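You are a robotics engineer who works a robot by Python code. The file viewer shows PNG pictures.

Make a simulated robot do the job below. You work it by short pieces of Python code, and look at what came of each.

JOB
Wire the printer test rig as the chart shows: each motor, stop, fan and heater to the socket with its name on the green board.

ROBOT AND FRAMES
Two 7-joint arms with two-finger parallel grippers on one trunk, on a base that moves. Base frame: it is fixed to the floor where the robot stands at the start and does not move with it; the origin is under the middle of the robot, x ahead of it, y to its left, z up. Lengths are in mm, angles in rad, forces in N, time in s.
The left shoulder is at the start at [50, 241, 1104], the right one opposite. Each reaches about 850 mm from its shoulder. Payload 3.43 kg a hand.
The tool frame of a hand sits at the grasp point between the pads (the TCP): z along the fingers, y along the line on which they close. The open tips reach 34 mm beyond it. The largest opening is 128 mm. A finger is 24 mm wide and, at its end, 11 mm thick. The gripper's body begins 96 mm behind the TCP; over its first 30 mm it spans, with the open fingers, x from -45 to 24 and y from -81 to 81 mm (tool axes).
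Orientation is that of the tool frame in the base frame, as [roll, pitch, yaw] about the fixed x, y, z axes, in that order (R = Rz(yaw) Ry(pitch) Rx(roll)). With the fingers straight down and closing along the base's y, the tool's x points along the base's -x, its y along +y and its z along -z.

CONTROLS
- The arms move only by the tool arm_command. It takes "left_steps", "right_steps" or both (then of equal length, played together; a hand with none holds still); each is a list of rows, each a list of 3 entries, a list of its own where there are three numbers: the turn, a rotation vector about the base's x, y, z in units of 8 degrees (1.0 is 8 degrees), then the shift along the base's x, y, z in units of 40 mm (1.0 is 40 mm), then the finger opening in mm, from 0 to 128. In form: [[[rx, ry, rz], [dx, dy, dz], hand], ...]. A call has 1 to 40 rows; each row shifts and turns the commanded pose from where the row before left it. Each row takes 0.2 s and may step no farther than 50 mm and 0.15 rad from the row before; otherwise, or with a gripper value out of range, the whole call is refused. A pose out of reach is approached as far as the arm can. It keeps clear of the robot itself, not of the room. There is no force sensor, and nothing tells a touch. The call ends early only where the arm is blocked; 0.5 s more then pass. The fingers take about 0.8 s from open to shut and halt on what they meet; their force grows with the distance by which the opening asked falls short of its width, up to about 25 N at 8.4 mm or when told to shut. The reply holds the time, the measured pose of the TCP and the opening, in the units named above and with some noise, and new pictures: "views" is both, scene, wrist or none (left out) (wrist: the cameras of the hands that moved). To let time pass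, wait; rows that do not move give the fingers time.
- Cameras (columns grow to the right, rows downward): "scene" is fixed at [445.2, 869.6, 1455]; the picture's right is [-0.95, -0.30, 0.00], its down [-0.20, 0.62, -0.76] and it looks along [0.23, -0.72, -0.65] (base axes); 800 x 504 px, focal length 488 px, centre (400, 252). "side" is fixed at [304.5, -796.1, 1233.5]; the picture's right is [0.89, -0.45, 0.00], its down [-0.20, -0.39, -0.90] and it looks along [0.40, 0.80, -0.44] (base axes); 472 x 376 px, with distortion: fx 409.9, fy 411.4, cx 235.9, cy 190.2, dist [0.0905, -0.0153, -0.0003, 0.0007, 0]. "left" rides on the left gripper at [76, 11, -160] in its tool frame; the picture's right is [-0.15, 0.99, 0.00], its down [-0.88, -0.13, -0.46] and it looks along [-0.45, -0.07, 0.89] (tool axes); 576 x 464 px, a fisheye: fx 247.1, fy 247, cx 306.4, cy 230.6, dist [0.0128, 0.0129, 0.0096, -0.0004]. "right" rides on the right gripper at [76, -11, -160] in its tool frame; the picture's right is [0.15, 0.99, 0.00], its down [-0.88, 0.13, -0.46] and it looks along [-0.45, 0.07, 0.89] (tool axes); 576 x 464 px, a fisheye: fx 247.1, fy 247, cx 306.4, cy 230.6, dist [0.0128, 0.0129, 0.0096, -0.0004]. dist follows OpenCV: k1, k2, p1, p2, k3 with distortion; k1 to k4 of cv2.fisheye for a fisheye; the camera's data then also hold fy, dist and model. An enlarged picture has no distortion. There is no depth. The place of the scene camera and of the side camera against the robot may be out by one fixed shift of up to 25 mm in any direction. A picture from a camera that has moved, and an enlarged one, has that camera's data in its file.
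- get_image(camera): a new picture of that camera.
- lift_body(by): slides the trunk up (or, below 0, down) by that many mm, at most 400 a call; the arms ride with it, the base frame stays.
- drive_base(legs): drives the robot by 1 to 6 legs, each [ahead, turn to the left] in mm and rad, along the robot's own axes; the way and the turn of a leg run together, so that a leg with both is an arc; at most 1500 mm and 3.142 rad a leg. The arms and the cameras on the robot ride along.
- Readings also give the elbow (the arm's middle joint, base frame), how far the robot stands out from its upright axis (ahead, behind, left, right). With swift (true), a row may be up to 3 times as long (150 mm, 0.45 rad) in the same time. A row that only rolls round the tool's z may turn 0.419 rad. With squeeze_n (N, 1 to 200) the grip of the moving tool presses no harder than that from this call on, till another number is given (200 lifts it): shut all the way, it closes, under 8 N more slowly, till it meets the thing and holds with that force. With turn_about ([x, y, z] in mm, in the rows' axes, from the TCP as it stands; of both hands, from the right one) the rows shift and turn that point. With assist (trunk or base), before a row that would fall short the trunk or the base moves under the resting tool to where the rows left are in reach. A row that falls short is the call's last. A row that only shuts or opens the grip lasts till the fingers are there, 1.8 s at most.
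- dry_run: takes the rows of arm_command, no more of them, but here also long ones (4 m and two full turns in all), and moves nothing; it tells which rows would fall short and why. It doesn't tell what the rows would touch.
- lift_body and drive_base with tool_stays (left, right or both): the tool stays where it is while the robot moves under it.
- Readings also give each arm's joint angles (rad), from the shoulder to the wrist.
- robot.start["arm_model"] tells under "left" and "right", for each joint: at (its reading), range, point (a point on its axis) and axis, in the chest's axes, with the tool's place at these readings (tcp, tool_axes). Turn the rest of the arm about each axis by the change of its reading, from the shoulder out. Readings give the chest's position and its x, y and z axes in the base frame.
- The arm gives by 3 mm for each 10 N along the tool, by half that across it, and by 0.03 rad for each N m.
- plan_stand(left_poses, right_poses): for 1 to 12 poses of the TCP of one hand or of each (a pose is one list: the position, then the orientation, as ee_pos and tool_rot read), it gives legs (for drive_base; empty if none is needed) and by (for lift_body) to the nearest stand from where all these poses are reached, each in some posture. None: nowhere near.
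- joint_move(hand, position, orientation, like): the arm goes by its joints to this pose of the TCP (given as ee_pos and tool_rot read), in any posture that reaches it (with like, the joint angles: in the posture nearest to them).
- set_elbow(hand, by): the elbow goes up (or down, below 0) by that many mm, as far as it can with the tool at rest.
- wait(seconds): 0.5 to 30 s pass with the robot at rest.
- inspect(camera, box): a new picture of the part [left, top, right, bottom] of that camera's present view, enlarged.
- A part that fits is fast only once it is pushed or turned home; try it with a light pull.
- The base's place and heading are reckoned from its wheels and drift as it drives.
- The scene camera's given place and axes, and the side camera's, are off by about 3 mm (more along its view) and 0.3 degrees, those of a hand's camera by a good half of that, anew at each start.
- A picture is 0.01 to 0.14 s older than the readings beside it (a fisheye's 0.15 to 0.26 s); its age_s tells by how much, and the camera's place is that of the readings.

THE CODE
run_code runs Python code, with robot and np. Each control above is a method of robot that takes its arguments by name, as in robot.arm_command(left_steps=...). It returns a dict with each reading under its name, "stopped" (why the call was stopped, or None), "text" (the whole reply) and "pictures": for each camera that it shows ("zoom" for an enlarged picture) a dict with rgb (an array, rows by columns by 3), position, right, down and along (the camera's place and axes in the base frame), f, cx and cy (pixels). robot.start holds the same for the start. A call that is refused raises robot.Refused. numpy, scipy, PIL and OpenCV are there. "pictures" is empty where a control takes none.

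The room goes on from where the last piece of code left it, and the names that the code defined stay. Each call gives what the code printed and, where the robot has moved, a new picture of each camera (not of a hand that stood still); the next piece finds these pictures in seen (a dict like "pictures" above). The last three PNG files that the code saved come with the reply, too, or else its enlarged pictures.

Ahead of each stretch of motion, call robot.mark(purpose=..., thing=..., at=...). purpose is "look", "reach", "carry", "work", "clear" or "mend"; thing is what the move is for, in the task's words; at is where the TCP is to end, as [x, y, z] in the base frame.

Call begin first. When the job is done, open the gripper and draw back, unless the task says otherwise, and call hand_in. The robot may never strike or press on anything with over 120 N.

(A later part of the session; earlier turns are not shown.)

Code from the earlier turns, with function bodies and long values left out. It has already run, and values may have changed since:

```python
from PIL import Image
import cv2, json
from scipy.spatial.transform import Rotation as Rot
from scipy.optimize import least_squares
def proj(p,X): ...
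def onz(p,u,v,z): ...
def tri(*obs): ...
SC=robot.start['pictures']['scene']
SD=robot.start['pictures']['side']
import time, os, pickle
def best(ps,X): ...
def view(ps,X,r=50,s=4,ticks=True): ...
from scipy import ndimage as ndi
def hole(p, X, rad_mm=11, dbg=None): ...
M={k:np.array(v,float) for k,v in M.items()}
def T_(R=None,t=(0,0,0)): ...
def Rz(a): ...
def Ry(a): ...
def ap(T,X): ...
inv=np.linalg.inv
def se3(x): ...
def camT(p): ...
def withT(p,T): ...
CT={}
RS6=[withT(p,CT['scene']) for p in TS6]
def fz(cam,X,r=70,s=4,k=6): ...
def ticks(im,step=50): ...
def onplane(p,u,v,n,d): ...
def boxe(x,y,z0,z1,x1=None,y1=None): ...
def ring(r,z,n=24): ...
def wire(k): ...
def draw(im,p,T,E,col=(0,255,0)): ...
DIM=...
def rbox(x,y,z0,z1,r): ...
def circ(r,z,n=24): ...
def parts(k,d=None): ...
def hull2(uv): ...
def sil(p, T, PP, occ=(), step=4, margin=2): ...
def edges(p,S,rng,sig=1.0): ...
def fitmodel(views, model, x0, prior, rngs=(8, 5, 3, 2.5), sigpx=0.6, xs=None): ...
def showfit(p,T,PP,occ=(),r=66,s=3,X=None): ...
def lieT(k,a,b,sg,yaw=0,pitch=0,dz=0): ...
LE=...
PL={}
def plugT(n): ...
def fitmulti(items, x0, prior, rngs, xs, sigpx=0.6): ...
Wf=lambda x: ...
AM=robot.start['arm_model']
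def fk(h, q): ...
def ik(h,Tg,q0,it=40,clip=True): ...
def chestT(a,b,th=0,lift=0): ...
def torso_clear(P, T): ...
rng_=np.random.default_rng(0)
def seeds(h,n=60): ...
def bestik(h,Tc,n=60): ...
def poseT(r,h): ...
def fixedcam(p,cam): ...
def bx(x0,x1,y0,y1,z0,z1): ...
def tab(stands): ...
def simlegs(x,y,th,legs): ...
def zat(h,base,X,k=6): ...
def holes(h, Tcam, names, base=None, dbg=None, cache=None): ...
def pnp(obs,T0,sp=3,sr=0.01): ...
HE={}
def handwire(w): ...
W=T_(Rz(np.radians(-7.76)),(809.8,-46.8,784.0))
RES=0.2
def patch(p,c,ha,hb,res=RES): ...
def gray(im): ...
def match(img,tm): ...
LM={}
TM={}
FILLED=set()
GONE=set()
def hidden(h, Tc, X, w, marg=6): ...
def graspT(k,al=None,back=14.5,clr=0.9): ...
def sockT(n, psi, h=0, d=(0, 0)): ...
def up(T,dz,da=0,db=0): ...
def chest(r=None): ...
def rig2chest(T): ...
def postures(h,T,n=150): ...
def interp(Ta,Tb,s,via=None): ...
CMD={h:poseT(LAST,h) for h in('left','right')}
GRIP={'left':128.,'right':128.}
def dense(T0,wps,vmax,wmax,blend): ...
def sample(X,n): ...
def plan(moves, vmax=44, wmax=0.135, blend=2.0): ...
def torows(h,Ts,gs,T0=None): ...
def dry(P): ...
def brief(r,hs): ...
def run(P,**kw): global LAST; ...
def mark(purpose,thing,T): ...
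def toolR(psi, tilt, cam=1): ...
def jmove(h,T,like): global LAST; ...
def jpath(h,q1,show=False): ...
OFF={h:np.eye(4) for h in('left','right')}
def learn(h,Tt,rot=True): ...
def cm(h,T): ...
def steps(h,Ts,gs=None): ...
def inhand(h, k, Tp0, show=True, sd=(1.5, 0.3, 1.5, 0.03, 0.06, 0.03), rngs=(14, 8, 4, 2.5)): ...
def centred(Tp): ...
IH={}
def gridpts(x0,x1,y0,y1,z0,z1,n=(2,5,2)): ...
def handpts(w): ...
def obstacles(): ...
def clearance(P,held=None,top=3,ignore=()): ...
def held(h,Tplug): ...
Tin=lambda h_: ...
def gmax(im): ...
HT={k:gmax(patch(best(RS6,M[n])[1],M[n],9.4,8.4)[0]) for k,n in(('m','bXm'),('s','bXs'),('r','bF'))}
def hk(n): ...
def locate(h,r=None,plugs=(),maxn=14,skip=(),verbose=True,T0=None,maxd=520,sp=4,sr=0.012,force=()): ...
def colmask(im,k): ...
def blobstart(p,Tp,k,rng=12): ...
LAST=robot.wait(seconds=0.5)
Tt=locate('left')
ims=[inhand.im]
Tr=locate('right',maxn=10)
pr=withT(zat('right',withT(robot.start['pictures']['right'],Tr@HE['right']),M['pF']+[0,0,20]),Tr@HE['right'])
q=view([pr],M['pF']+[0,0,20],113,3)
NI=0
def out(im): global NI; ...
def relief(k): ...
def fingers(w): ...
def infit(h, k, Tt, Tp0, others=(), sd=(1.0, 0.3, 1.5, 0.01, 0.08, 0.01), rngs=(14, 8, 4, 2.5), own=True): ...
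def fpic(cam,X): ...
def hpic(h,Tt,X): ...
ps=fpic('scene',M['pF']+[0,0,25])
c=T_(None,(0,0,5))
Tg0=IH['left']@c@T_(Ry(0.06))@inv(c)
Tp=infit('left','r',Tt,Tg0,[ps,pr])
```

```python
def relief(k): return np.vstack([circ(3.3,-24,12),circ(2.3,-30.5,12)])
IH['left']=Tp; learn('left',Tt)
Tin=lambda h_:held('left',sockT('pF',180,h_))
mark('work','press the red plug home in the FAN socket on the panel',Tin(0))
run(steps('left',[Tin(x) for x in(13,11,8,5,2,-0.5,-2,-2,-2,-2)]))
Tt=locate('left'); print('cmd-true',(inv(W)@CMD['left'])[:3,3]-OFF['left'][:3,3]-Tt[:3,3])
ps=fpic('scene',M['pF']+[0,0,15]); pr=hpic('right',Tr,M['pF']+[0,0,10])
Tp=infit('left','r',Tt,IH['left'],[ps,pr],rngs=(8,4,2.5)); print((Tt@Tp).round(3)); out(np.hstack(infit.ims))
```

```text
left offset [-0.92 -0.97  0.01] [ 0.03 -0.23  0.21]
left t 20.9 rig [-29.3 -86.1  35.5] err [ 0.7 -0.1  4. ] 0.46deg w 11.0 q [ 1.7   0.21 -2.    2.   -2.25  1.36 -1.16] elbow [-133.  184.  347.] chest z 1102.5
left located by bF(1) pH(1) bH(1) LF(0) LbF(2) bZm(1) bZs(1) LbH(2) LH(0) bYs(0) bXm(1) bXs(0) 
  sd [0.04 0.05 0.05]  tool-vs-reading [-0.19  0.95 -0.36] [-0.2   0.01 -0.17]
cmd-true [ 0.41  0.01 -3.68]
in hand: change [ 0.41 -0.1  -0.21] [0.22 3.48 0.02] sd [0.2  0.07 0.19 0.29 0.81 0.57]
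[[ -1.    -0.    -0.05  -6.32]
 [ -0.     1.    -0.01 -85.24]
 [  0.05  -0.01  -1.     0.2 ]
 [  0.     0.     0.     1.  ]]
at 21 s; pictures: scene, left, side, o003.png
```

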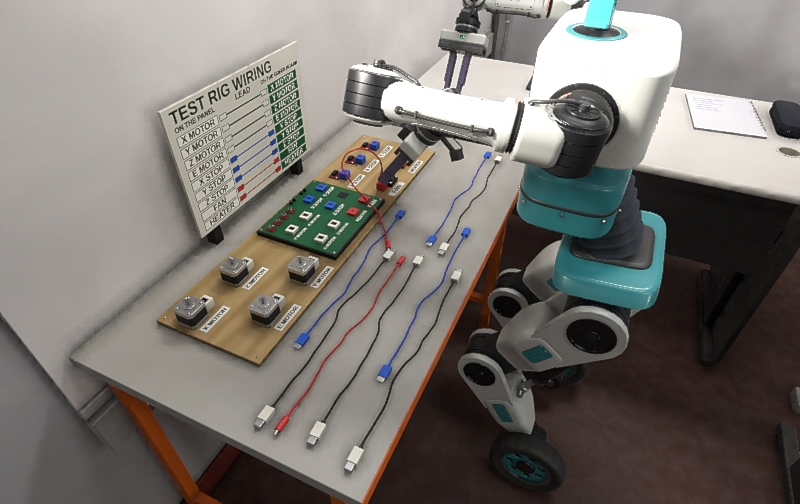

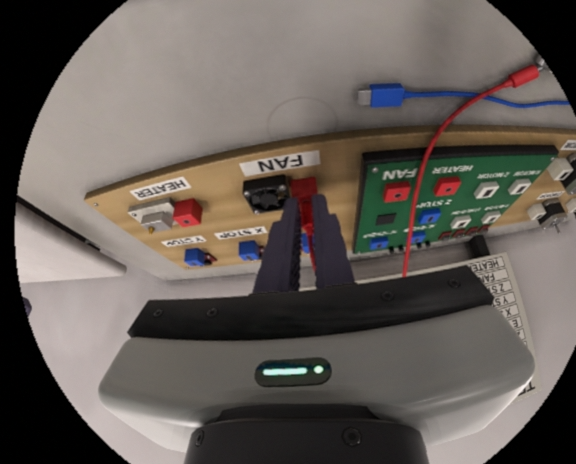

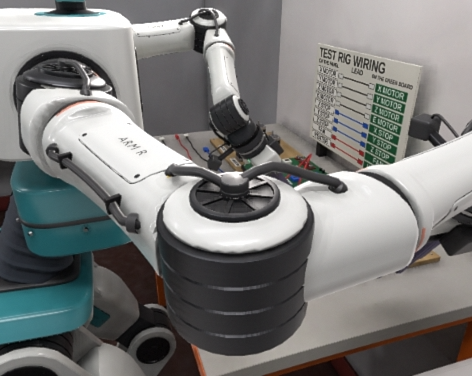

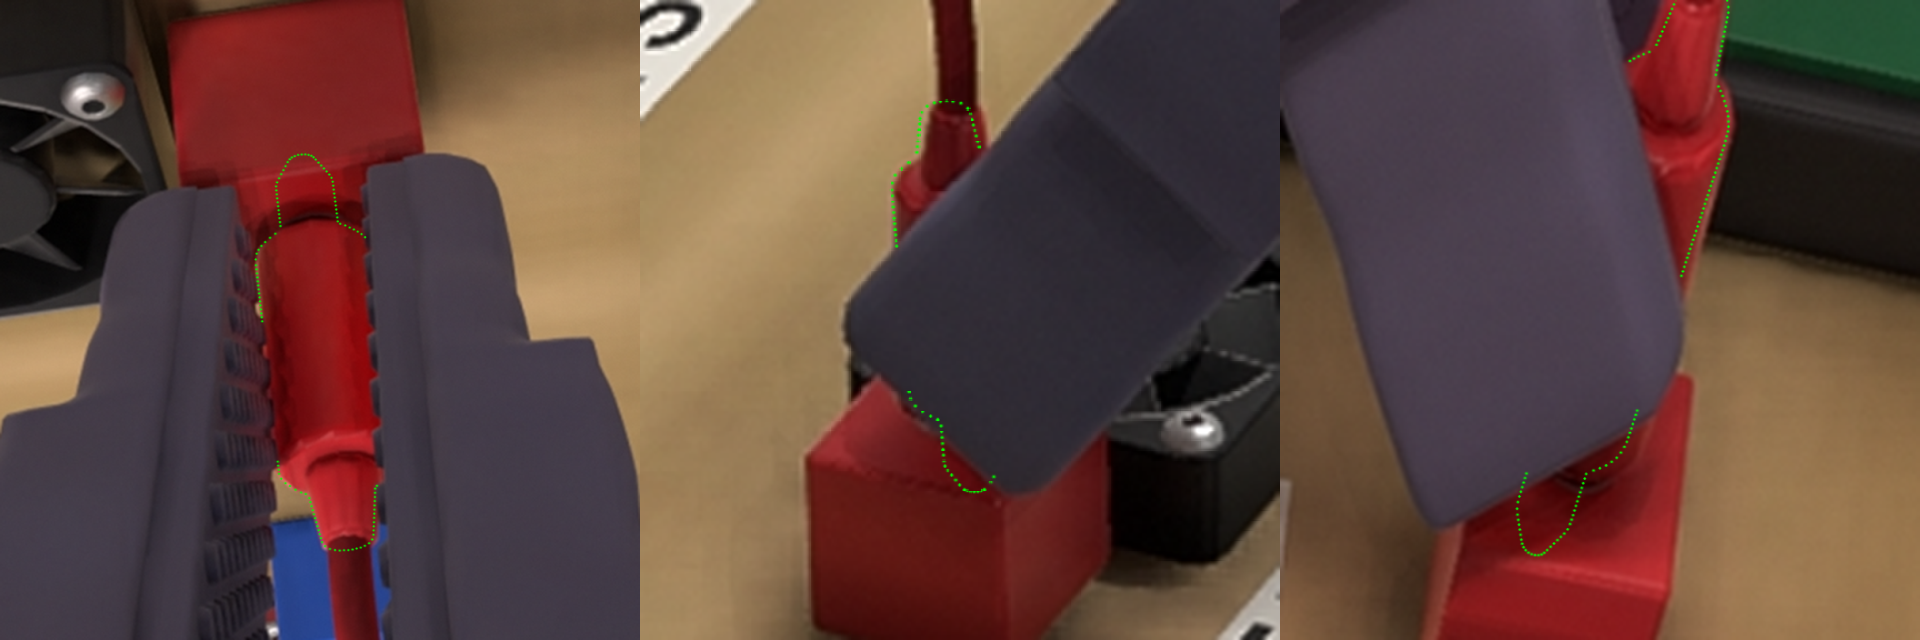

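```python
run(steps('left',[Tin(x) for x in(-3.5,-5,-5,-5,-5)]))
Tt=locate('left'); print('cmd-true',(inv(W)@CMD['left'])[:3,3]-OFF['left'][:3,3]-Tt[:3,3], 'plug by old in-hand',(Tt@IH['left'])[:3,3])
def raw3(ps,X,rmm=25):
    ims=[]
    for p in ps:
        r=int(rmm*p['f']/((X-p['position'])@p['along'])); q=view([p],X,r,max(1,int(round(320/r)))); ims.append(cv2.resize(q['rgb'],(640,640),interpolation=cv2.INTER_AREA))
    return np.hstack(ims)
X=M['pF']+[0,0,10]
out(raw3([hpic('left',Tt,X),fpic('scene',X),hpic('right',Tr,X)],X))
```

```text
left t 22.0 rig [-30.3 -87.   31.9] err [-0.4 -0.9  3.4] 0.53deg w 11.0 q [ 1.69  0.21 -2.    2.   -2.26  1.36 -1.16] elbow [-130.  182.  349.] chest z 1102.5
left located by bF(1) pH(1) LF(1) bH(1) LbF(2) bZm(1) bZs(1) LbH(2) LH(0) bYs(1) bXm(1) bXs(1) 
  sd [0.04 0.05 0.05]  tool-vs-reading [0.81 1.88 1.05] [-0.24 -0.02 -0.2 ]
cmd-true [ 0.4   0.02 -4.49] plug by old in-hand [ -4.93 -85.09  -2.19]
at 22 s; pictures: scene, side, o004.png
```

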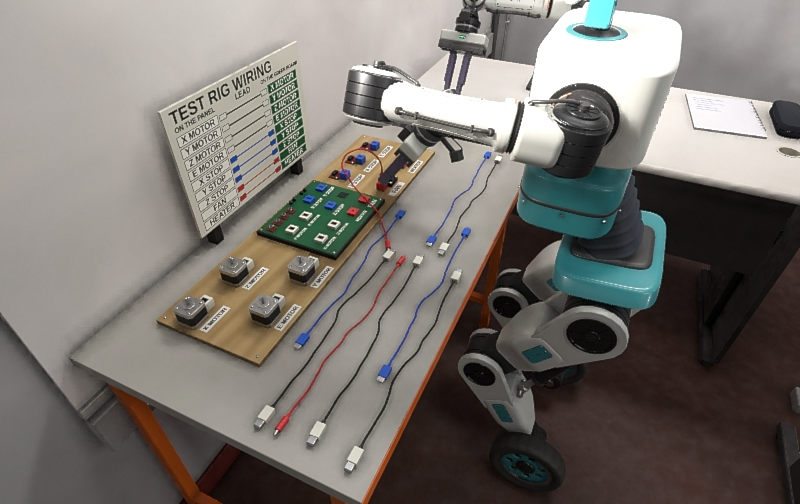

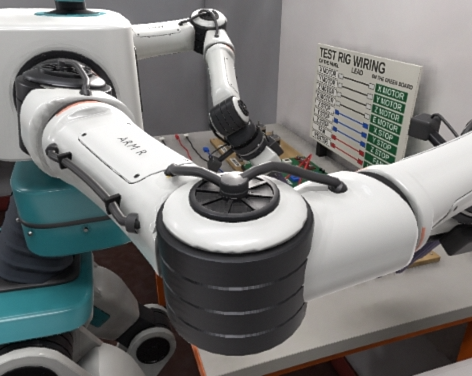

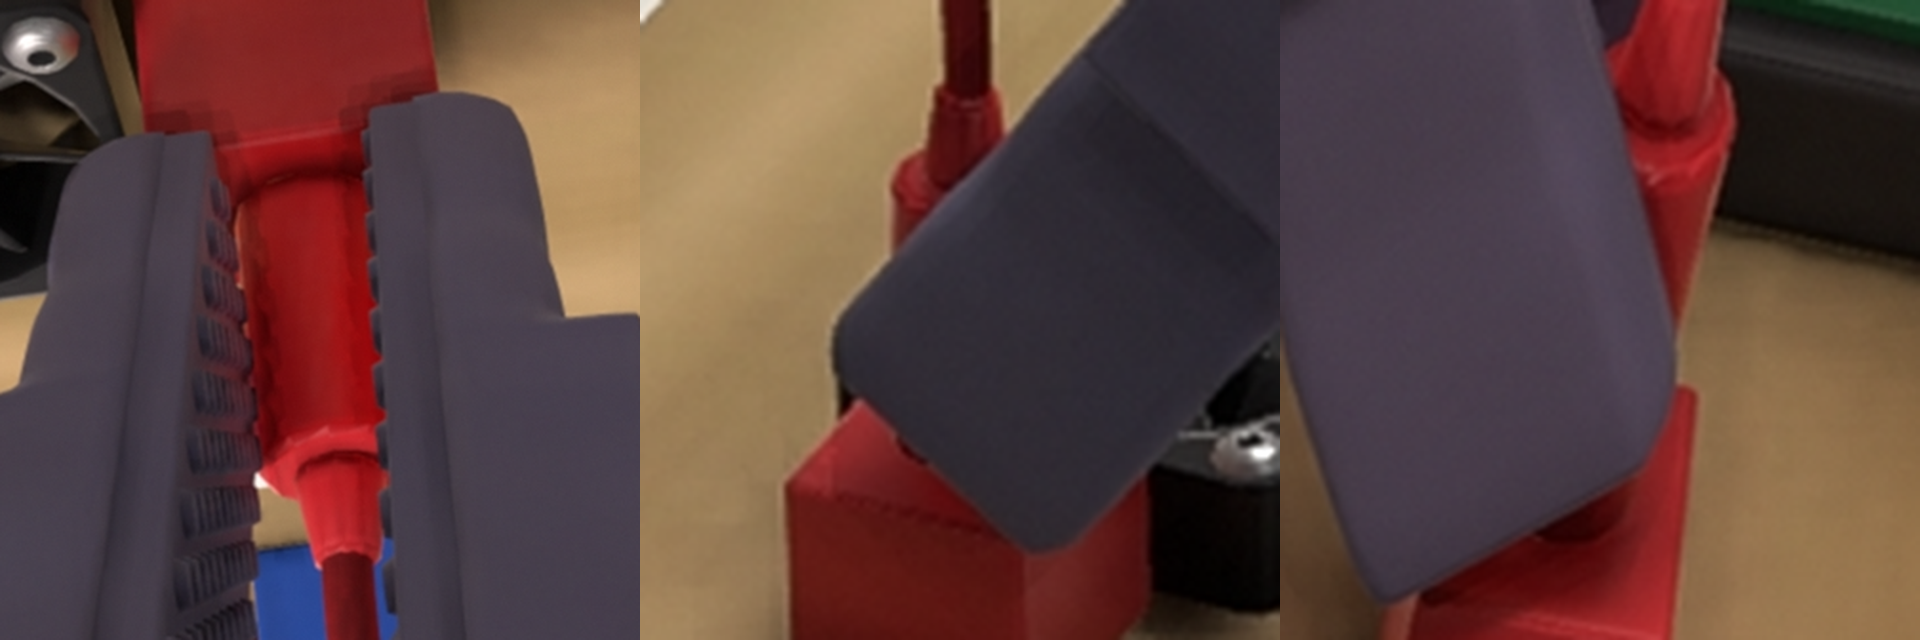

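```python
mark('work','light pull on the red plug in the FAN socket on the panel',Tin(0))
run(steps('left',[Tin(x) for x in(-1,1.5,1.5,1.5,1.5)]))
Tt=locate('left'); print('cmd-true',(inv(W)@CMD['left'])[:3,3]-OFF['left'][:3,3]-Tt[:3,3], 'plug by old in-hand',(Tt@IH['left'])[:3,3])
out(raw3([hpic('left',Tt,X),fpic('scene',X),hpic('right',Tr,X)],X))
p=robot.inspect(camera='scene',box=[350,200,450,280])['pictures']['zoom']; out(p['rgb'])
```

```text
left t 23.1 rig [-29.8 -86.9  32.2] err [ 0.1 -0.9 -2.8] 0.20deg w 11.0 q [ 1.7   0.21 -2.    1.99 -2.24  1.35 -1.17] elbow [-133.  185.  347.] chest z 1101.1
left located by bF(0) pH(1) LF(1) bH(1) LbF(2) bZm(1) bZs(1) LbH(2) LH(0) bYs(1) bXm(1) bXs(1) 
  sd [0.04 0.05 0.05]  tool-vs-reading [0.77 1.85 1.05] [-0.13  0.04 -0.1 ]
cmd-true [-0.06 -0.02  1.71] plug by old in-hand [ -4.9  -85.1   -2.18]
at 23 s; pictures: scene, side, o005.png, o006.png
```

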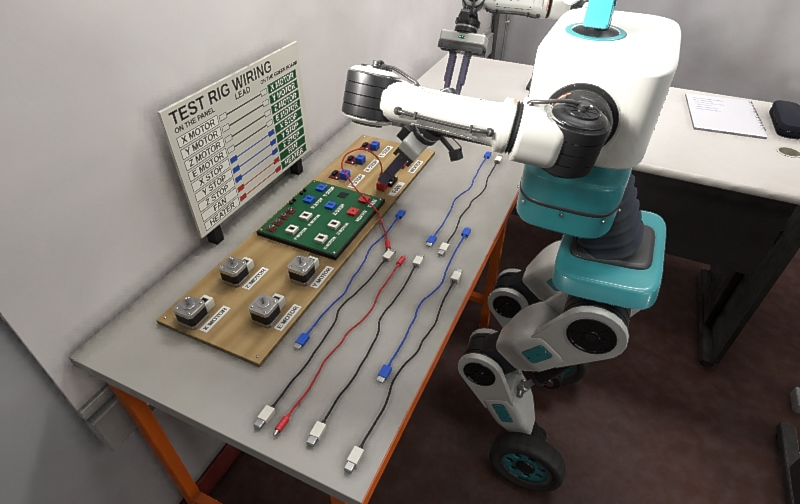

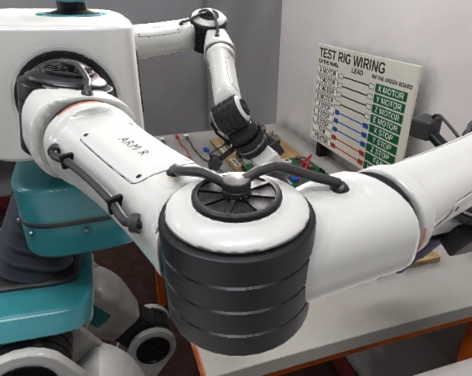

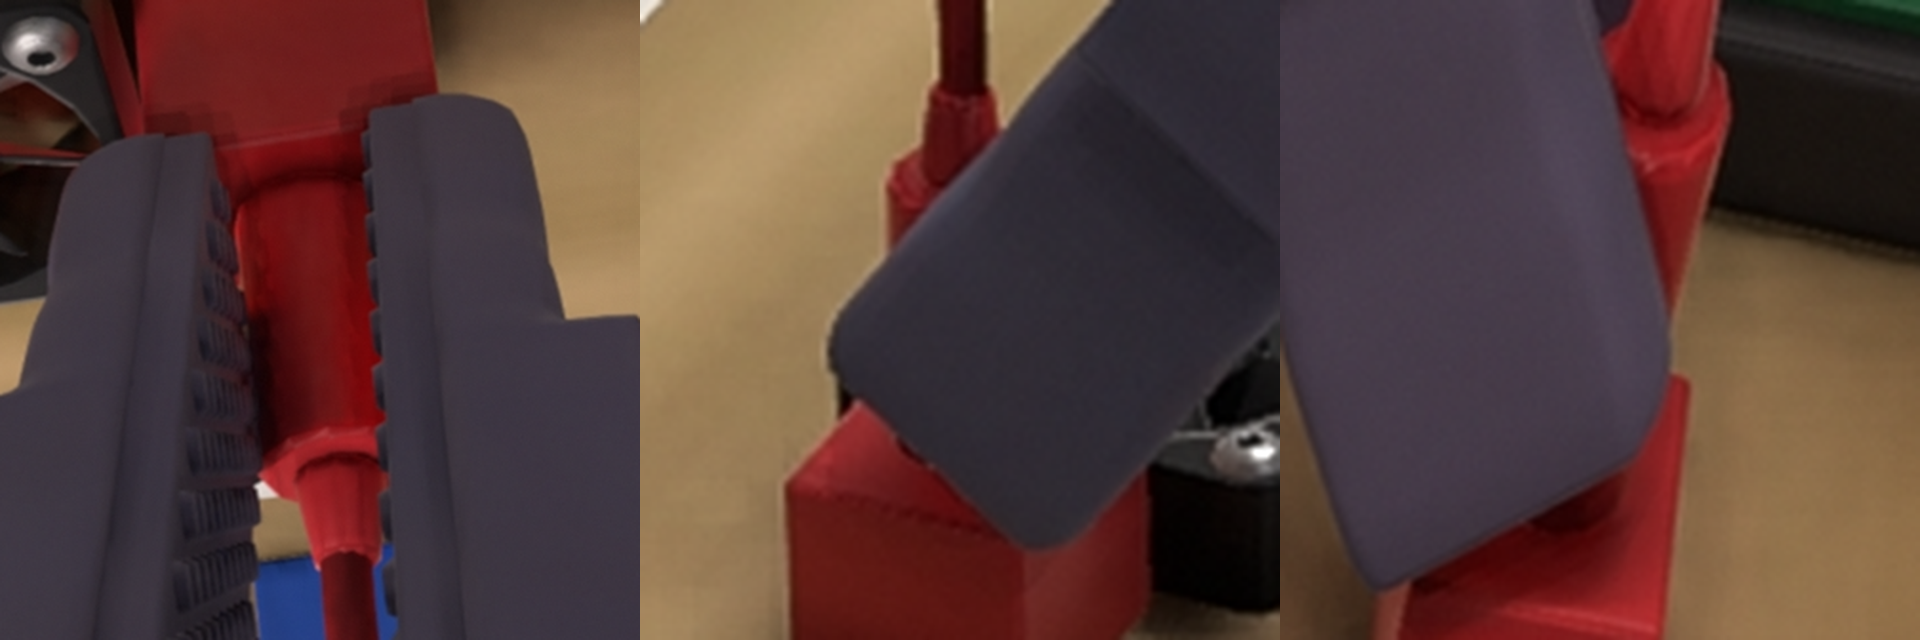

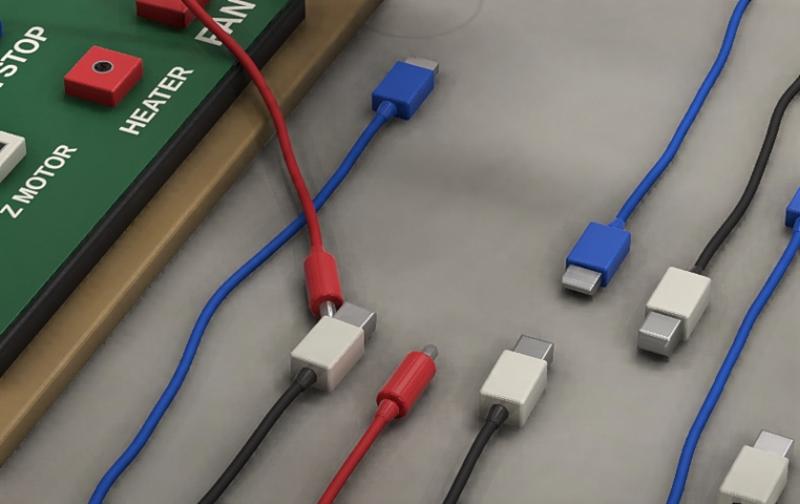

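```python
FILLED.add('pF'); GONE.add('R2R')
def dirT(X,yaw,pitch=0,roll=0):
    # plug frame: nose toward yaw (deg from +a), pitched down by pitch (deg)
    y_,p_=np.radians([yaw,pitch]); z=np.array([np.cos(y_)*np.cos(p_),np.sin(y_)*np.cos(p_),-np.sin(p_)]); x=np.array([np.cos(y_)*np.sin(p_),np.sin(y_)*np.sin(p_),np.cos(p_)])
    return T_(np.c_[x,np.cross(z,x),z]@Rz(np.radians(roll)),X)
X=np.array([-112,100,-28.]); pA=fpic('scene',X); pB=hpic('left',Tt,X)
qa=view([pA],X,106,3); qb=view([pB],X,160,2); out(np.hstack([ticks(qa['rgb']),ticks(qb['rgb'][:636,:636])]))
```

```text
at 23 s; pictures: o007.png
```

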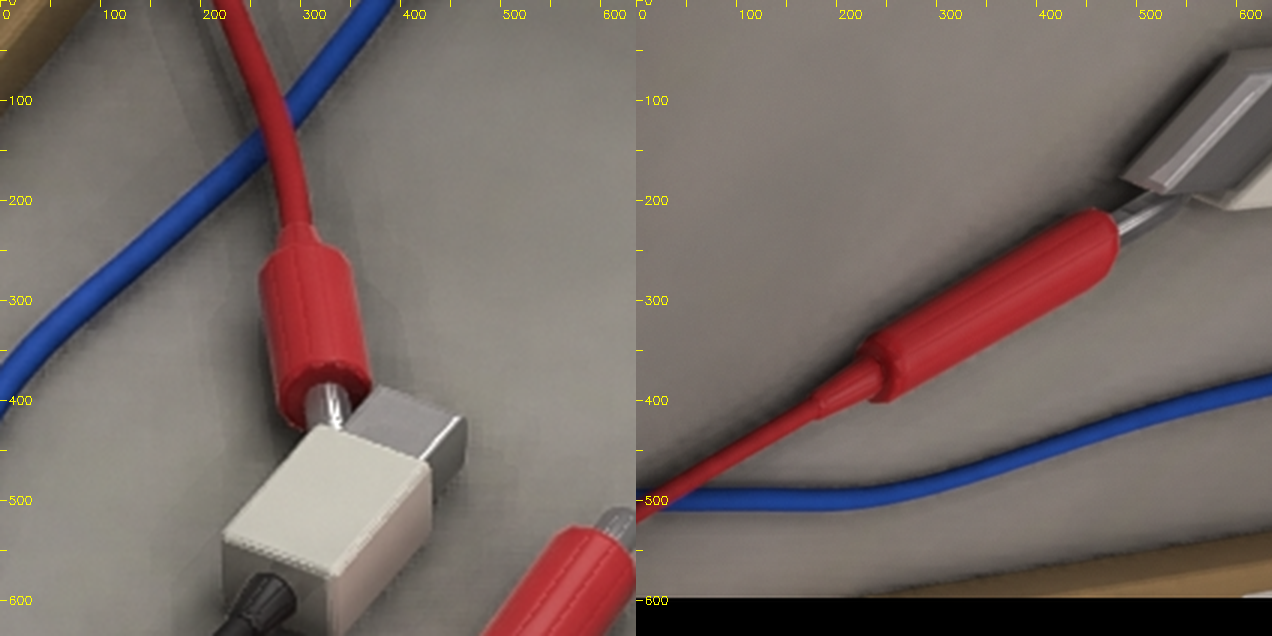

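```python
def plugT(n):
    v=PL[n]
    return v[2] if np.shape(v[2])==(4,4) else lieT(v[0],v[2][0],v[2][1],v[1],*v[2][2:])
def freefit(k,T0,pics,occ=(),sd=(3,3,3,.2,.2,.2),rngs=(12,8,4,2.5),withrelief=True):
    PP=parts(k)+([relief(k)] if withrelief else []); c=T_(None,(0,0,-12)); mdl=lambda x:(T0@c@se3(x)@inv(c),PP)
    x=fitmodel([(p,occ) for p in pics],mdl,np.zeros(6),lambda x:x/np.array(sd),rngs=rngs,xs=[1,1,1,.02,.02,.02],sigpx=0.8); T=mdl(x)[0]
    z=T[:3,2]; print('plug at',T[:3,3],'yaw %.1f pitch %.1f'%(np.degrees(np.arctan2(z[1],z[0])),-np.degrees(np.arcsin(z[2]))),'roll %.1f'%np.degrees(np.arctan2(T[2,1],T[2,0])))
    freefit.ims=[]
    for p in pics:
        X=ap(T,(0,0,-8)); r=int(30*p['f']/((X-p['position'])@p['along'])); freefit.ims.append(cv2.resize(showfit(p,T,PP,occ,r=r,s=max(1,int(round(240/r))),X=X),(480,480),interpolation=cv2.INTER_AREA))
    return T
f,e=tri((qa,324,398),(qb,460,232)); t,e2=tri((qa,297,228),(qb,178,408)); print(f,e,t,e2,np.linalg.norm(f-t))
d=f-t; T0=dirT(f,np.degrees(np.arctan2(d[1],d[0])),-np.degrees(np.arcsin(d[2]/np.linalg.norm(d))))
Tk=freefit('w',plugT('K1R'),[pA,pB],sd=(.3,3,3,.2,.02,.02)); ims=freefit.ims; PL['K1R']=('w',-1,Tk)
T2=freefit('r',T0,[pA,pB],occ=[ap(Tk,P) for P in parts('w')],sd=(3,3,3,.2,.2,.001)); ims+=freefit.ims; out(np.hstack(ims))
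PL['R2L']=('r',1,T2)
```

```text
[-119.65  112.53  -28.86] [0.92, 0.92] [-102.13   85.5   -27.65] [0.22, 0.22] 32.22754371080069
plug at [-128.64  123.09  -27.9 ] yaw -88.0 pitch -0.9 roll 0.4
plug at [-119.25  112.03  -27.64] yaw 123.7 pitch -1.2 roll -0.0
at 23 s; pictures: o008.png
```

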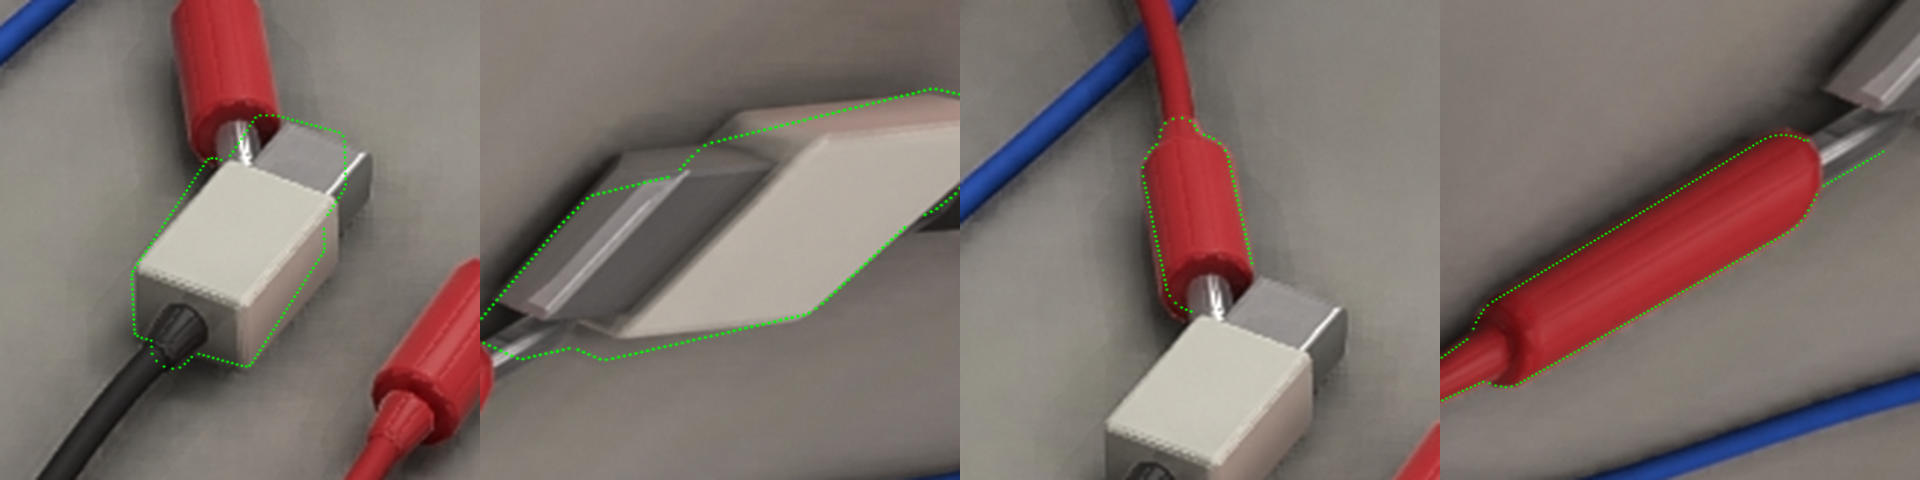

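```python
def backfor(al,k): 
    # how far behind the front face the low finger corner goes, so that the fingers clear the socket
    H=DIM[k]['H']; s_c=-H/2+0.6; s2=s_c+23.6*np.sin(al); smax=min(s2,12.5); return (smax-s_c)/np.tan(al)+2.6
def grasp(k,aldeg): al=np.radians(aldeg); return graspT(k,al,backfor(al,k),0.6)
print([(a,[round(backfor(np.radians(a),k),1) for k in 'wbr']) for a in(35,40,45,50,55,60)])
here=inv(W)@chest(); print(here[:3,3],np.degrees(np.arctan2(here[1,0],here[0,0])))
def bestik(h,Tc,n=60):
    lo,hi=np.array(AM[h]['range']).T; q,err,P=ik(h,Tc,seeds(h,n),30)
    def score(q,err,P):
        mg=np.minimum(q-lo,hi-q); mg[:,3]=np.minimum(q[:,3]-0.25,hi[3]-q[:,3]); tc=torso_clear(P,Tc); sc=np.minimum(np.minimum(mg.min(1),tc/100),(P[:,3,2]+240)/100); sc[(err>1)|(q[:,1]>1.6)]=-9; return sc,tc
    for _ in range(2):
        sc,tc=score(q,err,P)
        if sc.max()<-8: return -9,q[0],P[0,3],0
        top=q[np.argsort(-sc)[:4]]; q,err,P=ik(h,Tc,np.vstack([top,np.repeat(top,8,0)+rng_.normal(0,.2,(32,7))]),10)
    sc,tc=score(q,err,P); i=sc.argmax(); return sc[i],q[i],P[i,3],tc[i]
t0=time.time()
for n in('B3','K4','B1','B2','K1','K2','K3'):
    k=LE[n][0]; print(n)
    for lift in(0,80):
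        row=[]
        for th in((-15,0) if n in('B3','K4') else (15,25,35,45,55)):
            C=inv(chestT(-492,-98,np.radians(th),lift))
            row.append('%d: %5.2f %5.2f |'%(th,max(-1,bestik('left',C@plugT(n+'L')@grasp(k,45),40)[0]),max(-1,bestik('right',C@plugT(n+'R')@grasp(k,45),40)[0])))
        print('   lift',lift,' '.join(row))
print(time.time()-t0)
```

```text
[(35, [np.float64(21.9), np.float64(21.9), np.float64(21.9)]), (40, [np.float64(20.7), np.float64(20.7), np.float64(20.7)]), (45, [np.float64(19.3), np.float64(18.5), np.float64(19.3)]), (50, [np.float64(17.2), np.float64(15.9), np.float64(17.2)]), (55, [np.float64(14.8), np.float64(13.7), np.float64(14.8)]), (60, [np.float64(12.6), np.float64(11.8), np.float64(12.6)])]
[-489.17 -102.99  317.1 ] -0.1780610454932537
B3
   lift 0 -15:  0.25  0.17 | 0:  0.29  0.29 |
   lift 80 -15:  0.25  0.30 | 0:  0.29  0.27 |
K4
   lift 0 -15: -0.12  0.32 | 0:  0.12  0.12 |
   lift 80 -15: -0.12  0.28 | 0:  0.12  0.12 |
B1
   lift 0 15:  0.40 -1.00 | 25:  0.44  0.16 | 35:  0.48  0.28 | 45:  0.26  0.29 | 55: -1.00  0.33 |
   lift 80 15:  0.47 -1.00 | 25:  0.50  0.14 | 35:  0.46  0.31 | 45:  0.14  0.35 | 55: -1.00  0.25 |
B2
   lift 0 15:  0.24 -1.00 | 25:  0.31  0.11 | 35:  0.36  0.27 | 45:  0.41  0.42 | 55:  0.45  0.46 |
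   lift 80 15:  0.32 -1.00 | 25:  0.35  0.10 | 35:  0.39  0.24 | 45:  0.43  0.41 | 55:  0.46  0.40 |
K1
   lift 0 15:  0.55 -1.00 | 25:  0.59 -1.00 | 35:  0.61 -1.00 | 45:  0.45  0.06 | 55: -1.00  0.20 |
   lift 80 15:  0.65 -1.00 | 25:  0.66 -1.00 | 35:  0.60 -1.00 | 45: -0.10 -1.00 | 55: -1.00  0.22 |
K2
   lift 0 15:  0.47 -1.00 | 25:  0.50 -1.00 | 35:  0.54 -1.00 | 45:  0.59  0.13 | 55:  0.47  0.29 |
   lift 80 15:  0.57 -1.00 | 25:  0.57 -1.00 | 35:  0.61 -1.00 | 45:  0.67  0.07 | 55:  0.35  0.32 |
K3
   lift 0 15:  0.45 -1.00 | 25:  0.51 -1.00 | 35:  0.54 -1.00 | 45:  0.59  0.02 | 55:  0.65  0.24 |
   lift 80 15:  0.61 -1.00 | 25:  0.61 -1.00 | 35:  0.62 -1.00 | 45:  0.67 -1.00 | 55:  0.69  0.21 |
12.25824761390686
at 23 s; pictures: none, as the robot has not moved
```

```python
def cmask(im,k):
    f=im.astype(float); r,g,b=f[...,0],f[...,1],f[...,2]
    if k=='r': return (r>1.9*g)&(r>1.7*b)&(r>45)
    if k=='b': return (b>1.7*r)&(b>1.3*g)&(b>50)
    return (f.max(2)<60)&(f.max(2)-f.min(2)<14)
def rod(p0,t0,p1,t1,init,L=382.,Lg=110.,N=32,cons=None,floor=-32):
    # quasi-static rod without twist, clamped at both relief ends (t0, t1 point into the cable); cons(X)->extra residuals
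    l=L/N; d=np.r_[0,np.cumsum(np.linalg.norm(np.diff(init,axis=0),axis=1))]; X0=np.array([np.interp(np.linspace(0,d[-1],N+1),d,init[:,j]) for j in range(3)]).T
    def full(x): return np.vstack([p0,x.reshape(-1,3),p1])
    def res(x):
        X=full(x); E=np.vstack([p0-np.array(t0)*l,X,p1-np.array(t1)*l]); e=np.diff(E,axis=0); n=np.linalg.norm(e,axis=1); t=e/n[:,None]
        r=[(np.diff(t,axis=0)/np.sqrt(l)).ravel()*30,(n[1:-1]-l)*3,np.sqrt(2*l*np.maximum(X[:,2]+200,1)/Lg**3)*30,np.minimum(X[:,2]-floor,0)]
        if cons: r.append(cons(X))
        return np.concatenate(r)
    return full(least_squares(res,X0[1:-1].ravel(),max_nfev=150).x)
def polyc(p,pts,wt=1.):
    pts=np.array(pts,float)
    def f(X):
        uv=proj(p,X); A=uv[:-1]; D=uv[1:]-A; t=np.clip(((pts[:,None]-A)*D).sum(2)/(D*D).sum(1),0,1); e=pts[:,None]-A-t[...,None]*D; return wt*e[np.arange(len(pts)),(e*e).sum(2).argmin(1)].ravel()
    return f
psz=withT(robot.inspect(camera='scene',box=[300,120,480,280])['pictures']['zoom'],CT['scene']); plf=withT(robot.get_image(camera='left')['pictures']['left'],Tt@HE['left'])
p0=M['pF']+[0,0,30.5]; p1=ap(T2,(0,0,-30.5))
ims=[]
for Lg in(80,110,150):
    X=rod(p0,(0,0,1),p1,-T2[:3,2],np.array([p0,p0+[10,0,70],(60,-60,110),(50,0,40),(-40,30,0),p1]),Lg=Lg); print(Lg,X[::4].round())
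    im=psz['rgb'].copy(); cv2.polylines(im,[proj(psz,X).astype(np.int32)],False,(0,255,0),1); ims.append(im[:,100:600])
out(ticks(np.hstack(ims))); out(ticks(cv2.resize(plf['rgb'],None,fx=2,fy=2)))
```

```text
80 [[  -5.  -85.   28.]
 [  25.  -75.   60.]
 [  65.  -54.   50.]
 [  81.  -27.   16.]
 [  63.    1.  -17.]
 [  23.   22.  -31.]
 [ -22.   37.  -32.]
 [ -66.   56.  -31.]
 [-102.   87.  -28.]]
110 [[  -5.  -85.   28.]
 [  15.  -72.   68.]
 [  49.  -41.   76.]
 [  68.   -7.   50.]
 [  58.   19.   12.]
 [  25.   34.  -17.]
 [ -20.   43.  -31.]
 [ -65.   58.  -31.]
 [-102.   87.  -28.]]
150 [[  -5.  -85.   28.]
 [   7.  -75.   73.]
 [  30.  -44.   99.]
 [  47.   -2.   91.]
 [  43.   31.   58.]
 [  17.   45.   21.]
 [ -21.   50.   -7.]
 [ -64.   60.  -23.]
 [-102.   87.  -28.]]
at 23 s; pictures: o009.png, o010.png
```

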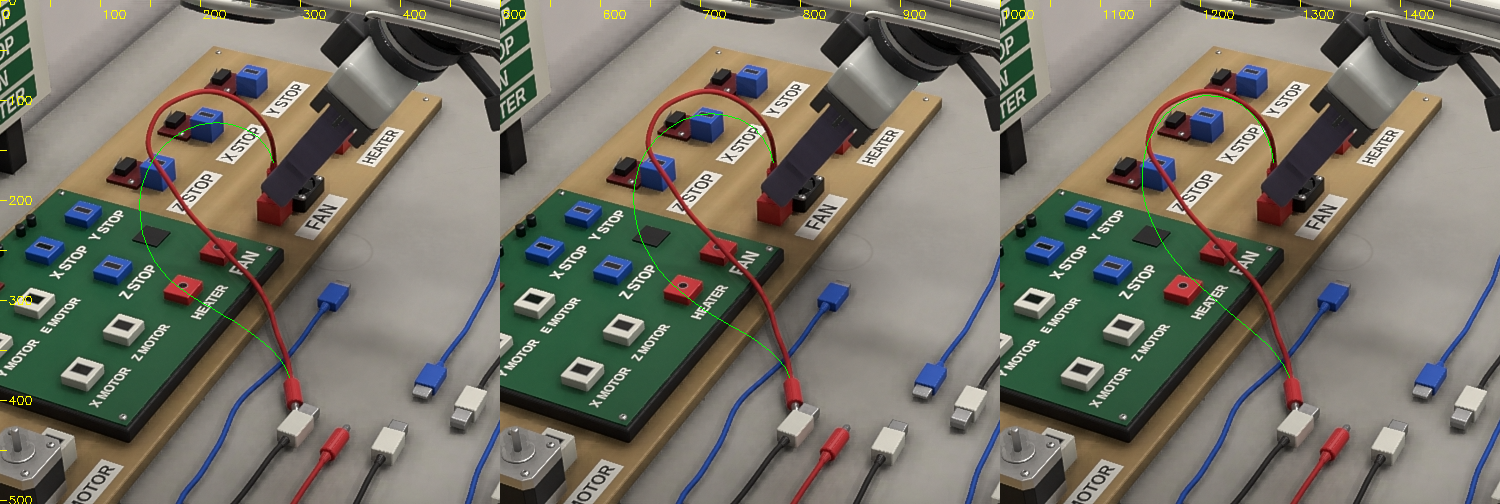

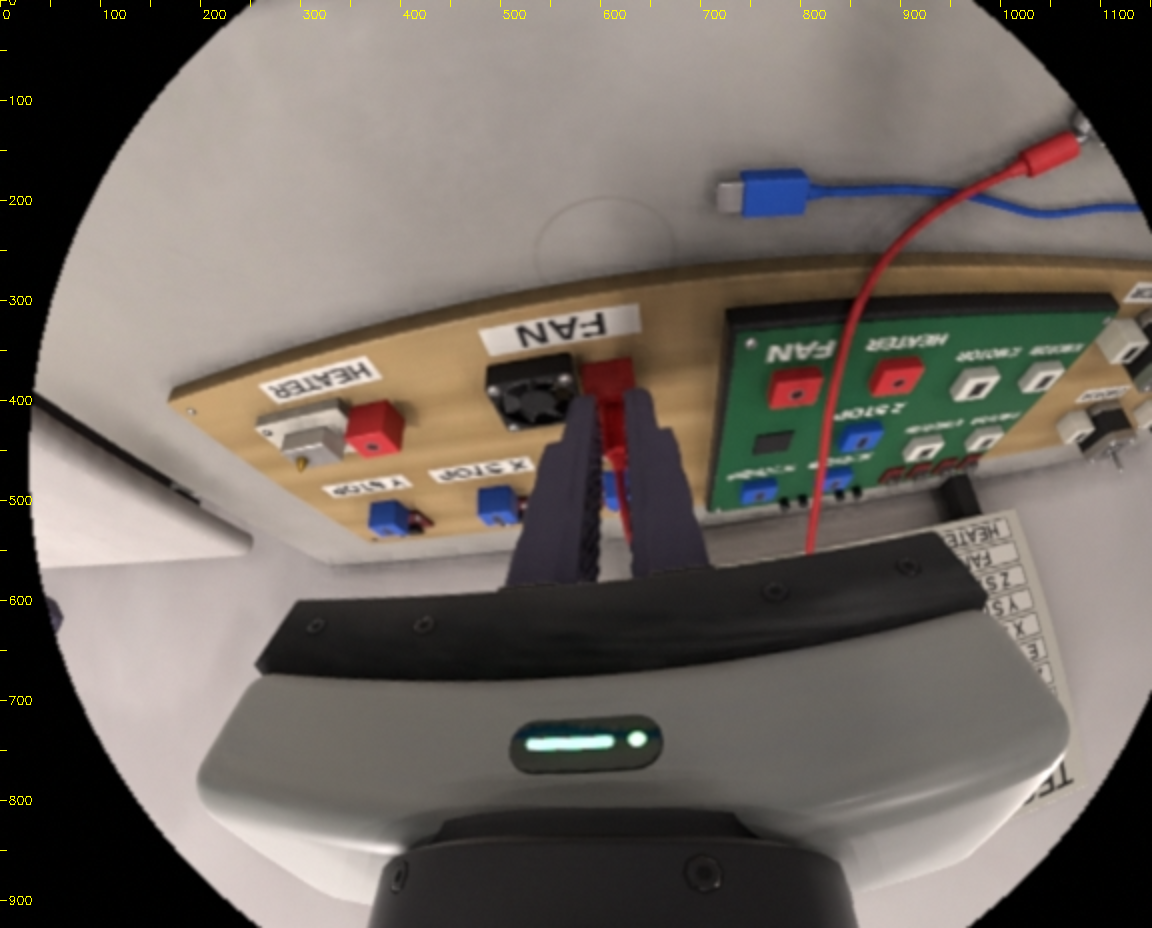

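```python
c1=polyc(psz,[(x+100,y) for x,y in[(271,140),(250,105),(208,90),(165,105),(148,145),(165,190),(200,232),(243,280),(272,325),(288,365)]],0.5)
c2=polyc(plf,np.array([(811,548),(820,470),(833,390),(853,315),(885,258),(935,213),(985,182),(628,535)])/2,1.0)
XF=rod(p0,(0,0,1),p1,-T2[:3,2],X,Lg=150,cons=lambda X:np.r_[c1(X),c2(X)]); print(XF[::3].round(),np.abs(c1(XF)).max(),np.abs(c2(XF)).max())
ARCH={'F':XF}
def handsd(Pt,w):
    # signed distance of tool-frame points from the hand's parts
    def box(x0,x1,y0,y1,z0,z1):
        b=np.array([[x0,x1],[y0,y1],[z0,z1]],float); d=np.abs(Pt-b.mean(1))-(b[:,1]-b[:,0])/2; return np.linalg.norm(np.maximum(d,0),axis=1)+np.minimum(d.max(1),0)
    cyl=np.hypot(np.maximum(np.hypot(Pt[:,0],Pt[:,1])-45,0),np.maximum(np.abs(Pt[:,2]+220)-65,0))
    return {'fing':np.minimum(box(-12,12,w/2,w/2+16,-96,34),box(-12,12,-w/2-16,-w/2,-96,34)),'body':np.minimum(box(-24,24,-72,72,-155,-96),box(-46,-24,-28,28,-160,-112)),'cam':np.minimum(box(58,98,-25,25,-190,-150),box(30,70,-15,15,-195,-170)),'wrist':cyl}
def archclear(P,names=None):
    res={}
    for h,(Ts,gs) in P.items():
        for i,(T,g) in enumerate(zip(Ts,gs)):
            Ti=inv(inv(W)@T)
            for an,X in ARCH.items():
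                if names is not None and an not in names: continue
                for pn,d in handsd(ap(Ti,X),max(g,11)).items():
                    k=(h[0],an,pn)
                    if d.min()<res.get(k,(30,))[0]: res[k]=(round(float(d.min())),i)
    print('near arches',res)
for al in(40,45,50):
    Tg=plugT('R2L')@grasp('r',al); print(al); archclear({'right':([W@Tg],[22])})
    for psi in(180,200): 
        Ti=sockT('bF',psi)@grasp('r',al); print('  cam',ap(Ti,(76,0,-160)).round()); 
postures('right',plugT('R2L')@grasp('r',45)); postures('right',sockT('bF',200)@grasp('r',45))
```

```text
[[ -5. -85.  28.]
 [  4. -84.  63.]
 [ 25. -71.  88.]
 [ 48. -45.  95.]
 [ 58. -14.  81.]
 [ 46.   5.  54.]
 [ 22.   9.  28.]
 [ -7.  14.   6.]
 [-37.  22. -12.]
 [-65.  40. -25.]
 [-89.  67. -29.]] 1.057111503611213 0.4619761800190405
40
near arches {('r', 'F', 'fing'): (12, 0)}
  cam [-200.    0.   78.]
  cam [-188.  -68.   78.]
45
near arches {('r', 'F', 'fing'): (12, 0), ('r', 'F', 'wrist'): (29, 0)}
  cam [-195.    0.   94.]
  cam [-183.  -67.   94.]
50
near arches {('r', 'F', 'fing'): (12, 0), ('r', 'F', 'body'): (22, 0), ('r', 'F', 'wrist'): (11, 0)}
  cam [-187.    0.  109.]
  cam [-176.  -64.  109.]
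  m0.31 [ 0.94 -0.09 -1.08  1.09  1.51 -1.38  1.92] elbow [ 304. -194. -173.] torso 106
  m0.38 [ 1.22 -0.02 -1.55  1.09  2.01 -1.09  1.86] elbow [ 340. -214. -107.] torso 148
  m0.37 [ 1.34 -0.03 -1.75  1.09  2.26 -0.98  1.78] elbow [ 350. -212.  -74.] torso 155
  m0.00 [ 1.76 -0.31 -2.57  1.09 -2.76 -0.85  1.15] elbow [ 340. -136.   38.] torso 129
  m0.32 [ 0.96 -0.09 -1.11  1.09 -1.6   1.36 -1.22] elbow [ 306. -197. -170.] torso 109
  m0.37 [ 1.31 -0.03 -1.71  1.09 -0.94  1.   -1.34] elbow [ 349. -213.  -81.] torso 154
  m0.37 [ 1.32 -0.03 -1.73  1.09 -0.92  1.   -1.35] elbow [ 349. -213.  -79.] torso 155
  m0.24 [ 1.62 -0.17 -2.26  1.09 -0.13  0.83 -1.72] elbow [ 354. -175.    3.] torso 147
  m0.38 [ 0.58 -0.02 -1.06  1.86 -0.04 -1.58  0.78] elbow [ 227. -217. -254.] torso 39
  m0.46 [ 0.93  0.11 -1.38  1.86  0.24 -1.54  1.17] elbow [ 302. -256. -181.] torso 90
  m0.52 [ 1.31  0.12 -1.72  1.86  0.48 -1.41  1.53] elbow [ 349. -258.  -82.] torso 91
  m0.52 [ 1.35  0.11 -1.75  1.86  0.5  -1.39  1.56] elbow [ 352. -257.  -73.] torso 91
  m0.36 [ 1.76 -0.04 -2.11  1.86  0.71 -1.13  1.95] elbow [ 356. -211.   47.] torso 91
  m0.15 [ 2.03 -0.25 -2.33  1.86  0.8  -0.89  2.25] elbow [ 323. -151.  119.] torso 91
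  m0.09 [ 0.21 -0.31 -0.76  1.86  2.77  1.48 -2.83] elbow [ 124. -134. -282.] torso -80
  m0.00 [ 0.99  0.12 -1.43  1.86 -2.86  1.53 -1.92] elbow [ 311. -259. -168.] torso 91
  m0.20 [ 1.31  0.12 -1.71  1.86 -2.66  1.41 -1.61] elbow [ 349. -259.  -84.] torso 91
  m0.30 [ 1.49  0.08 -1.88  1.86 -2.56  1.31 -1.44] elbow [ 359. -246.  -30.] torso 91
  m0.39 [ 1.71 -0.02 -2.07  1.86 -2.45  1.16 -1.23] elbow [ 358. -219.   33.] torso 91
  m0.27 [ 1.88 -0.13 -2.22  1.86 -2.38  1.02 -1.05] elbow [ 344. -186.   83.] torso 91
at 23 s; pictures: none, as the robot has not moved
```

```python
def postures(h,T,n=150,C=None):
    Tc=rig2chest(T) if C is None else inv(C)@T; q,err,P=ik(h,Tc,seeds(h,n)); lo,hi=np.array(AM[h]['range']).T
    mg=np.minimum(q-lo,hi-q).min(1); tc=torso_clear(P,Tc); ok=(err<1)&(q[:,1]<1.7)&(P[:,3,2]>-240); out_={}
    for i in np.nonzero(ok)[0]:
        key=(q[i,5]>0,int(P[i,3,2]//80))
        if key not in out_ or mg[i]>out_[key][0]: out_[key]=(mg[i],q[i],P[i,3],tc[i])
    for k in sorted(out_):
        m,qq,e,t=out_[k]
        if m>0.04: print('  m%.2f'%m,qq,'elbow',e.round(),'torso',round(t))
Gb=grasp('b',47)
for th in(35,):
    C=chestT(-489,-103,np.radians(th))
    print('B1L',th); postures('left',plugT('B1L')@Gb,C=C); print('B1R',th); postures('right',plugT('B1R')@Gb,C=C)
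print('B1L 0'); postures('left',plugT('B1L')@Gb)
print('bZs'); postures('left',sockT('bZs',90)@Gb); print('pZs'); postures('right',sockT('pZs',-90)@Gb)
print('B3L'); postures('left',plugT('B3L')@Gb); print('B3R'); postures('right',plugT('B3R')@Gb)
```

```text
B1L 35
  m0.25 [ 0.7  -0.15 -0.55  1.17 -0.59 -1.74 -1.78] elbow [ 260.  185. -222.] torso 62
  m0.28 [ 1.28  0.15 -1.65  1.17  0.62 -1.73 -1.1 ] elbow [346. 269. -90.] torso 179
  m0.42 [ 1.48  0.1  -1.99  1.17  0.94 -1.59 -0.95] elbow [358. 255. -37.] torso 182
  m0.27 [ 1.64 -0.   -2.3   1.17  1.23 -1.41 -0.86] elbow [360. 226.   8.] torso 170
  m0.25 [ 0.7  -0.15 -0.55  1.17  2.55  1.74  1.36] elbow [ 260.  184. -222.] torso 62
  m0.25 [ 1.24  0.16 -1.58  1.17 -2.59  1.75  2.01] elbow [ 342.  269. -101.] torso 176
  m0.39 [ 1.58  0.05 -2.17  1.17 -2.03  1.48  2.25] elbow [360. 240.  -9.] torso 176
B1R 35
  m0.11 [ 1.53  0.03 -2.07  1.2   1.86 -1.9   0.17] elbow [ 360. -233.  -23.] torso 173
B1L 0
  m0.04 [ 0.9   1.09 -1.27  1.88  0.6  -1.97 -0.84] elbow [180. 507. -95.] torso 239
  m0.28 [ 1.6   1.04 -2.14  1.88  0.92 -1.73 -0.58] elbow [221. 500.  -6.] torso 244
  m0.29 [ 1.61  1.04 -2.16  1.88 -2.22  1.72  2.56] elbow [222. 500.  -4.] torso 244
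  m0.21 [ 1.75  0.98 -2.35  1.88 -2.14  1.64  2.62] elbow [235. 490.  20.] torso 245
bZs
  m0.44 [ 0.85  0.6  -0.58  1.23  1.56 -1.56 -1.24] elbow [ 258.  407. -161.] torso 224
  m0.66 [ 1.04  0.75 -1.02  1.23  1.87 -1.34 -1.28] elbow [ 261.  440. -111.] torso 255
  m0.79 [ 1.21  0.8  -1.33  1.23  2.07 -1.22 -1.33] elbow [267. 450. -76.] torso 267
  m0.12 [ 1.71 -0.28  2.21  1.23 -1.44 -1.64 -2.49] elbow [351. 170.  29.] torso 145
  m0.37 [ 0.81  0.54 -0.46  1.23 -1.68  1.63  1.89] elbow [ 258.  393. -174.] torso 211
  m0.74 [ 1.14  0.78 -1.2   1.23 -1.16  1.27  1.84] elbow [264. 447. -91.] torso 263
  m0.90 [ 1.4   0.81 -1.65  1.23 -0.85  1.11  1.73] elbow [274. 452. -41.] torso 272
  m0.49 [ 1.64  0.76 -2.07  1.23 -0.52  0.99  1.57] elbow [287. 442.   6.] torso 269
pZs
  m0.51 [ 0.97  0.12 -0.54  0.95  1.21 -1.5  -1.16] elbow [ 314. -270. -161.] torso 153
  m0.74 [ 1.25  0.34 -1.31  0.95  1.91 -1.14 -1.16] elbow [ 335. -325.  -90.] torso 205
  m0.61 [ 1.41  0.35 -1.67  0.95  2.26 -1.   -1.24] elbow [ 344. -328.  -49.] torso 214
  m0.36 [ 0.91 -0.03 -0.2   0.95 -2.26  1.65  1.89] elbow [ 306. -227. -176.] torso 122
  m0.74 [ 1.28  0.34 -1.37  0.95 -1.17  1.12  1.97] elbow [ 337. -326.  -83.] torso 207
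  m0.75 [ 1.38  0.35 -1.6   0.95 -0.95  1.03  1.92] elbow [ 343. -329.  -57.] torso 213
  m0.37 [ 1.64  0.27 -2.19  0.95 -0.29  0.87  1.65] elbow [ 353. -307.    8.] torso 207
B3L
  m0.09 [ 1.52 -0.03 -2.05  1.79  1.64 -1.91  0.3 ] elbow [358. 214. -25.] torso 46
  m0.27 [ 1.67 -0.12 -2.18  1.79  1.77 -1.74  0.27] elbow [355. 188.  18.] torso 46
  m0.12 [ 1.54 -0.04 -2.07  1.79 -1.48  1.89 -2.85] elbow [359. 211. -18.] torso 46
  m0.13 [ 1.66 -0.11 -2.18  1.79 -1.37  1.75 -2.87] elbow [356. 190.  16.] torso 46
B3R
  m0.17 [ 1.61  0.32 -2.19  2.1   1.48 -1.84  0.25] elbow [ 349. -324.   -1.] torso 47
  m0.19 [ 1.63  0.31 -2.21  2.1   1.49 -1.81  0.26] elbow [ 350. -320.    5.] torso 47
  m0.05 [ 1.92  0.02 -2.51  2.1   1.73 -1.39  0.24] elbow [ 347. -234.   90.] torso 47
  m0.11 [ 1.61  0.32 -2.19  2.1  -1.66  1.84 -2.89] elbow [ 349. -324.   -1.] torso 47
  m0.12 [ 1.76  0.2  -2.35  2.1  -1.55  1.64 -2.88] elbow [ 354. -289.   43.] torso 47
  m0.09 [ 1.88  0.06 -2.48  2.1  -1.45  1.45 -2.89] elbow [ 350. -248.   80.] torso 47
at 23 s; pictures: none, as the robot has not moved
```

```python
def dwell(P,n=2): return {h:(T+[T[-1]]*n,g+[g[-1]]*n) for h,(T,g) in P.items()}
def cat(*Ps):
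    o={}; cur={h:(CMD[h],GRIP[h]) for h in CMD}; hs=set().union(*Ps)
    for P in Ps:
        n=len(next(iter(P.values()))[0])
        for h in hs:
            T,g=P.get(h,([cur[h][0]]*n,[cur[h][1]]*n)); o.setdefault(h,([],[])); o[h][0].extend(T); o[h][1].extend(g); cur[h]=(T[-1],g[-1])
    return o
def back(T,d): return T@T_(None,(0,0,-d))
Tnow=Tin(0)
PARK_L=T_(toolR(90,0),(-170,400,140))
OFF['right']=T_(None,(0.5,-1,0))
Gr=grasp('r',47); TgR=plugT('R2L')@Gr; TpreR=up(TgR,22)
P=plan({'left':dict(w=[cm('left',back(Tnow,55)),T_(toolR(180,22,-1),(-95,0,145)),PARK_L],g=26,delay=0),
        'right':dict(w=[T_(toolR(-75,35),(-60,-300,185)),T_(toolR(-60,42),(-70,-40,160)),cm('right',up(TgR,75,4,-6)),cm('right',TpreR)],g=22,delay=6)})
P=dwell(P); t=dry(P); clearance(P,ignore=('plug pF','pF')); archclear(P)
```

```text
rows 25 | every row is in reach
clearance {'l body': (138.6, 'board', 0), 'l cam': (136.5, 'table', 0), 'l wrist': (187.5, 'table', 0), 'l fing': (18.6, 'fan', 0), 'r body': (61.1, 'bF', 22), 'r cam': (159.5, 'bH', 24), 'r wrist': (105.4, 'bF', 24), 'r fing': (23.3, 'table', 24)}
  between hands 269
near arches {('l', 'F', 'fing'): (13, 0), ('r', 'F', 'fing'): (23, 22)}
at 23 s; pictures: scene, side
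```

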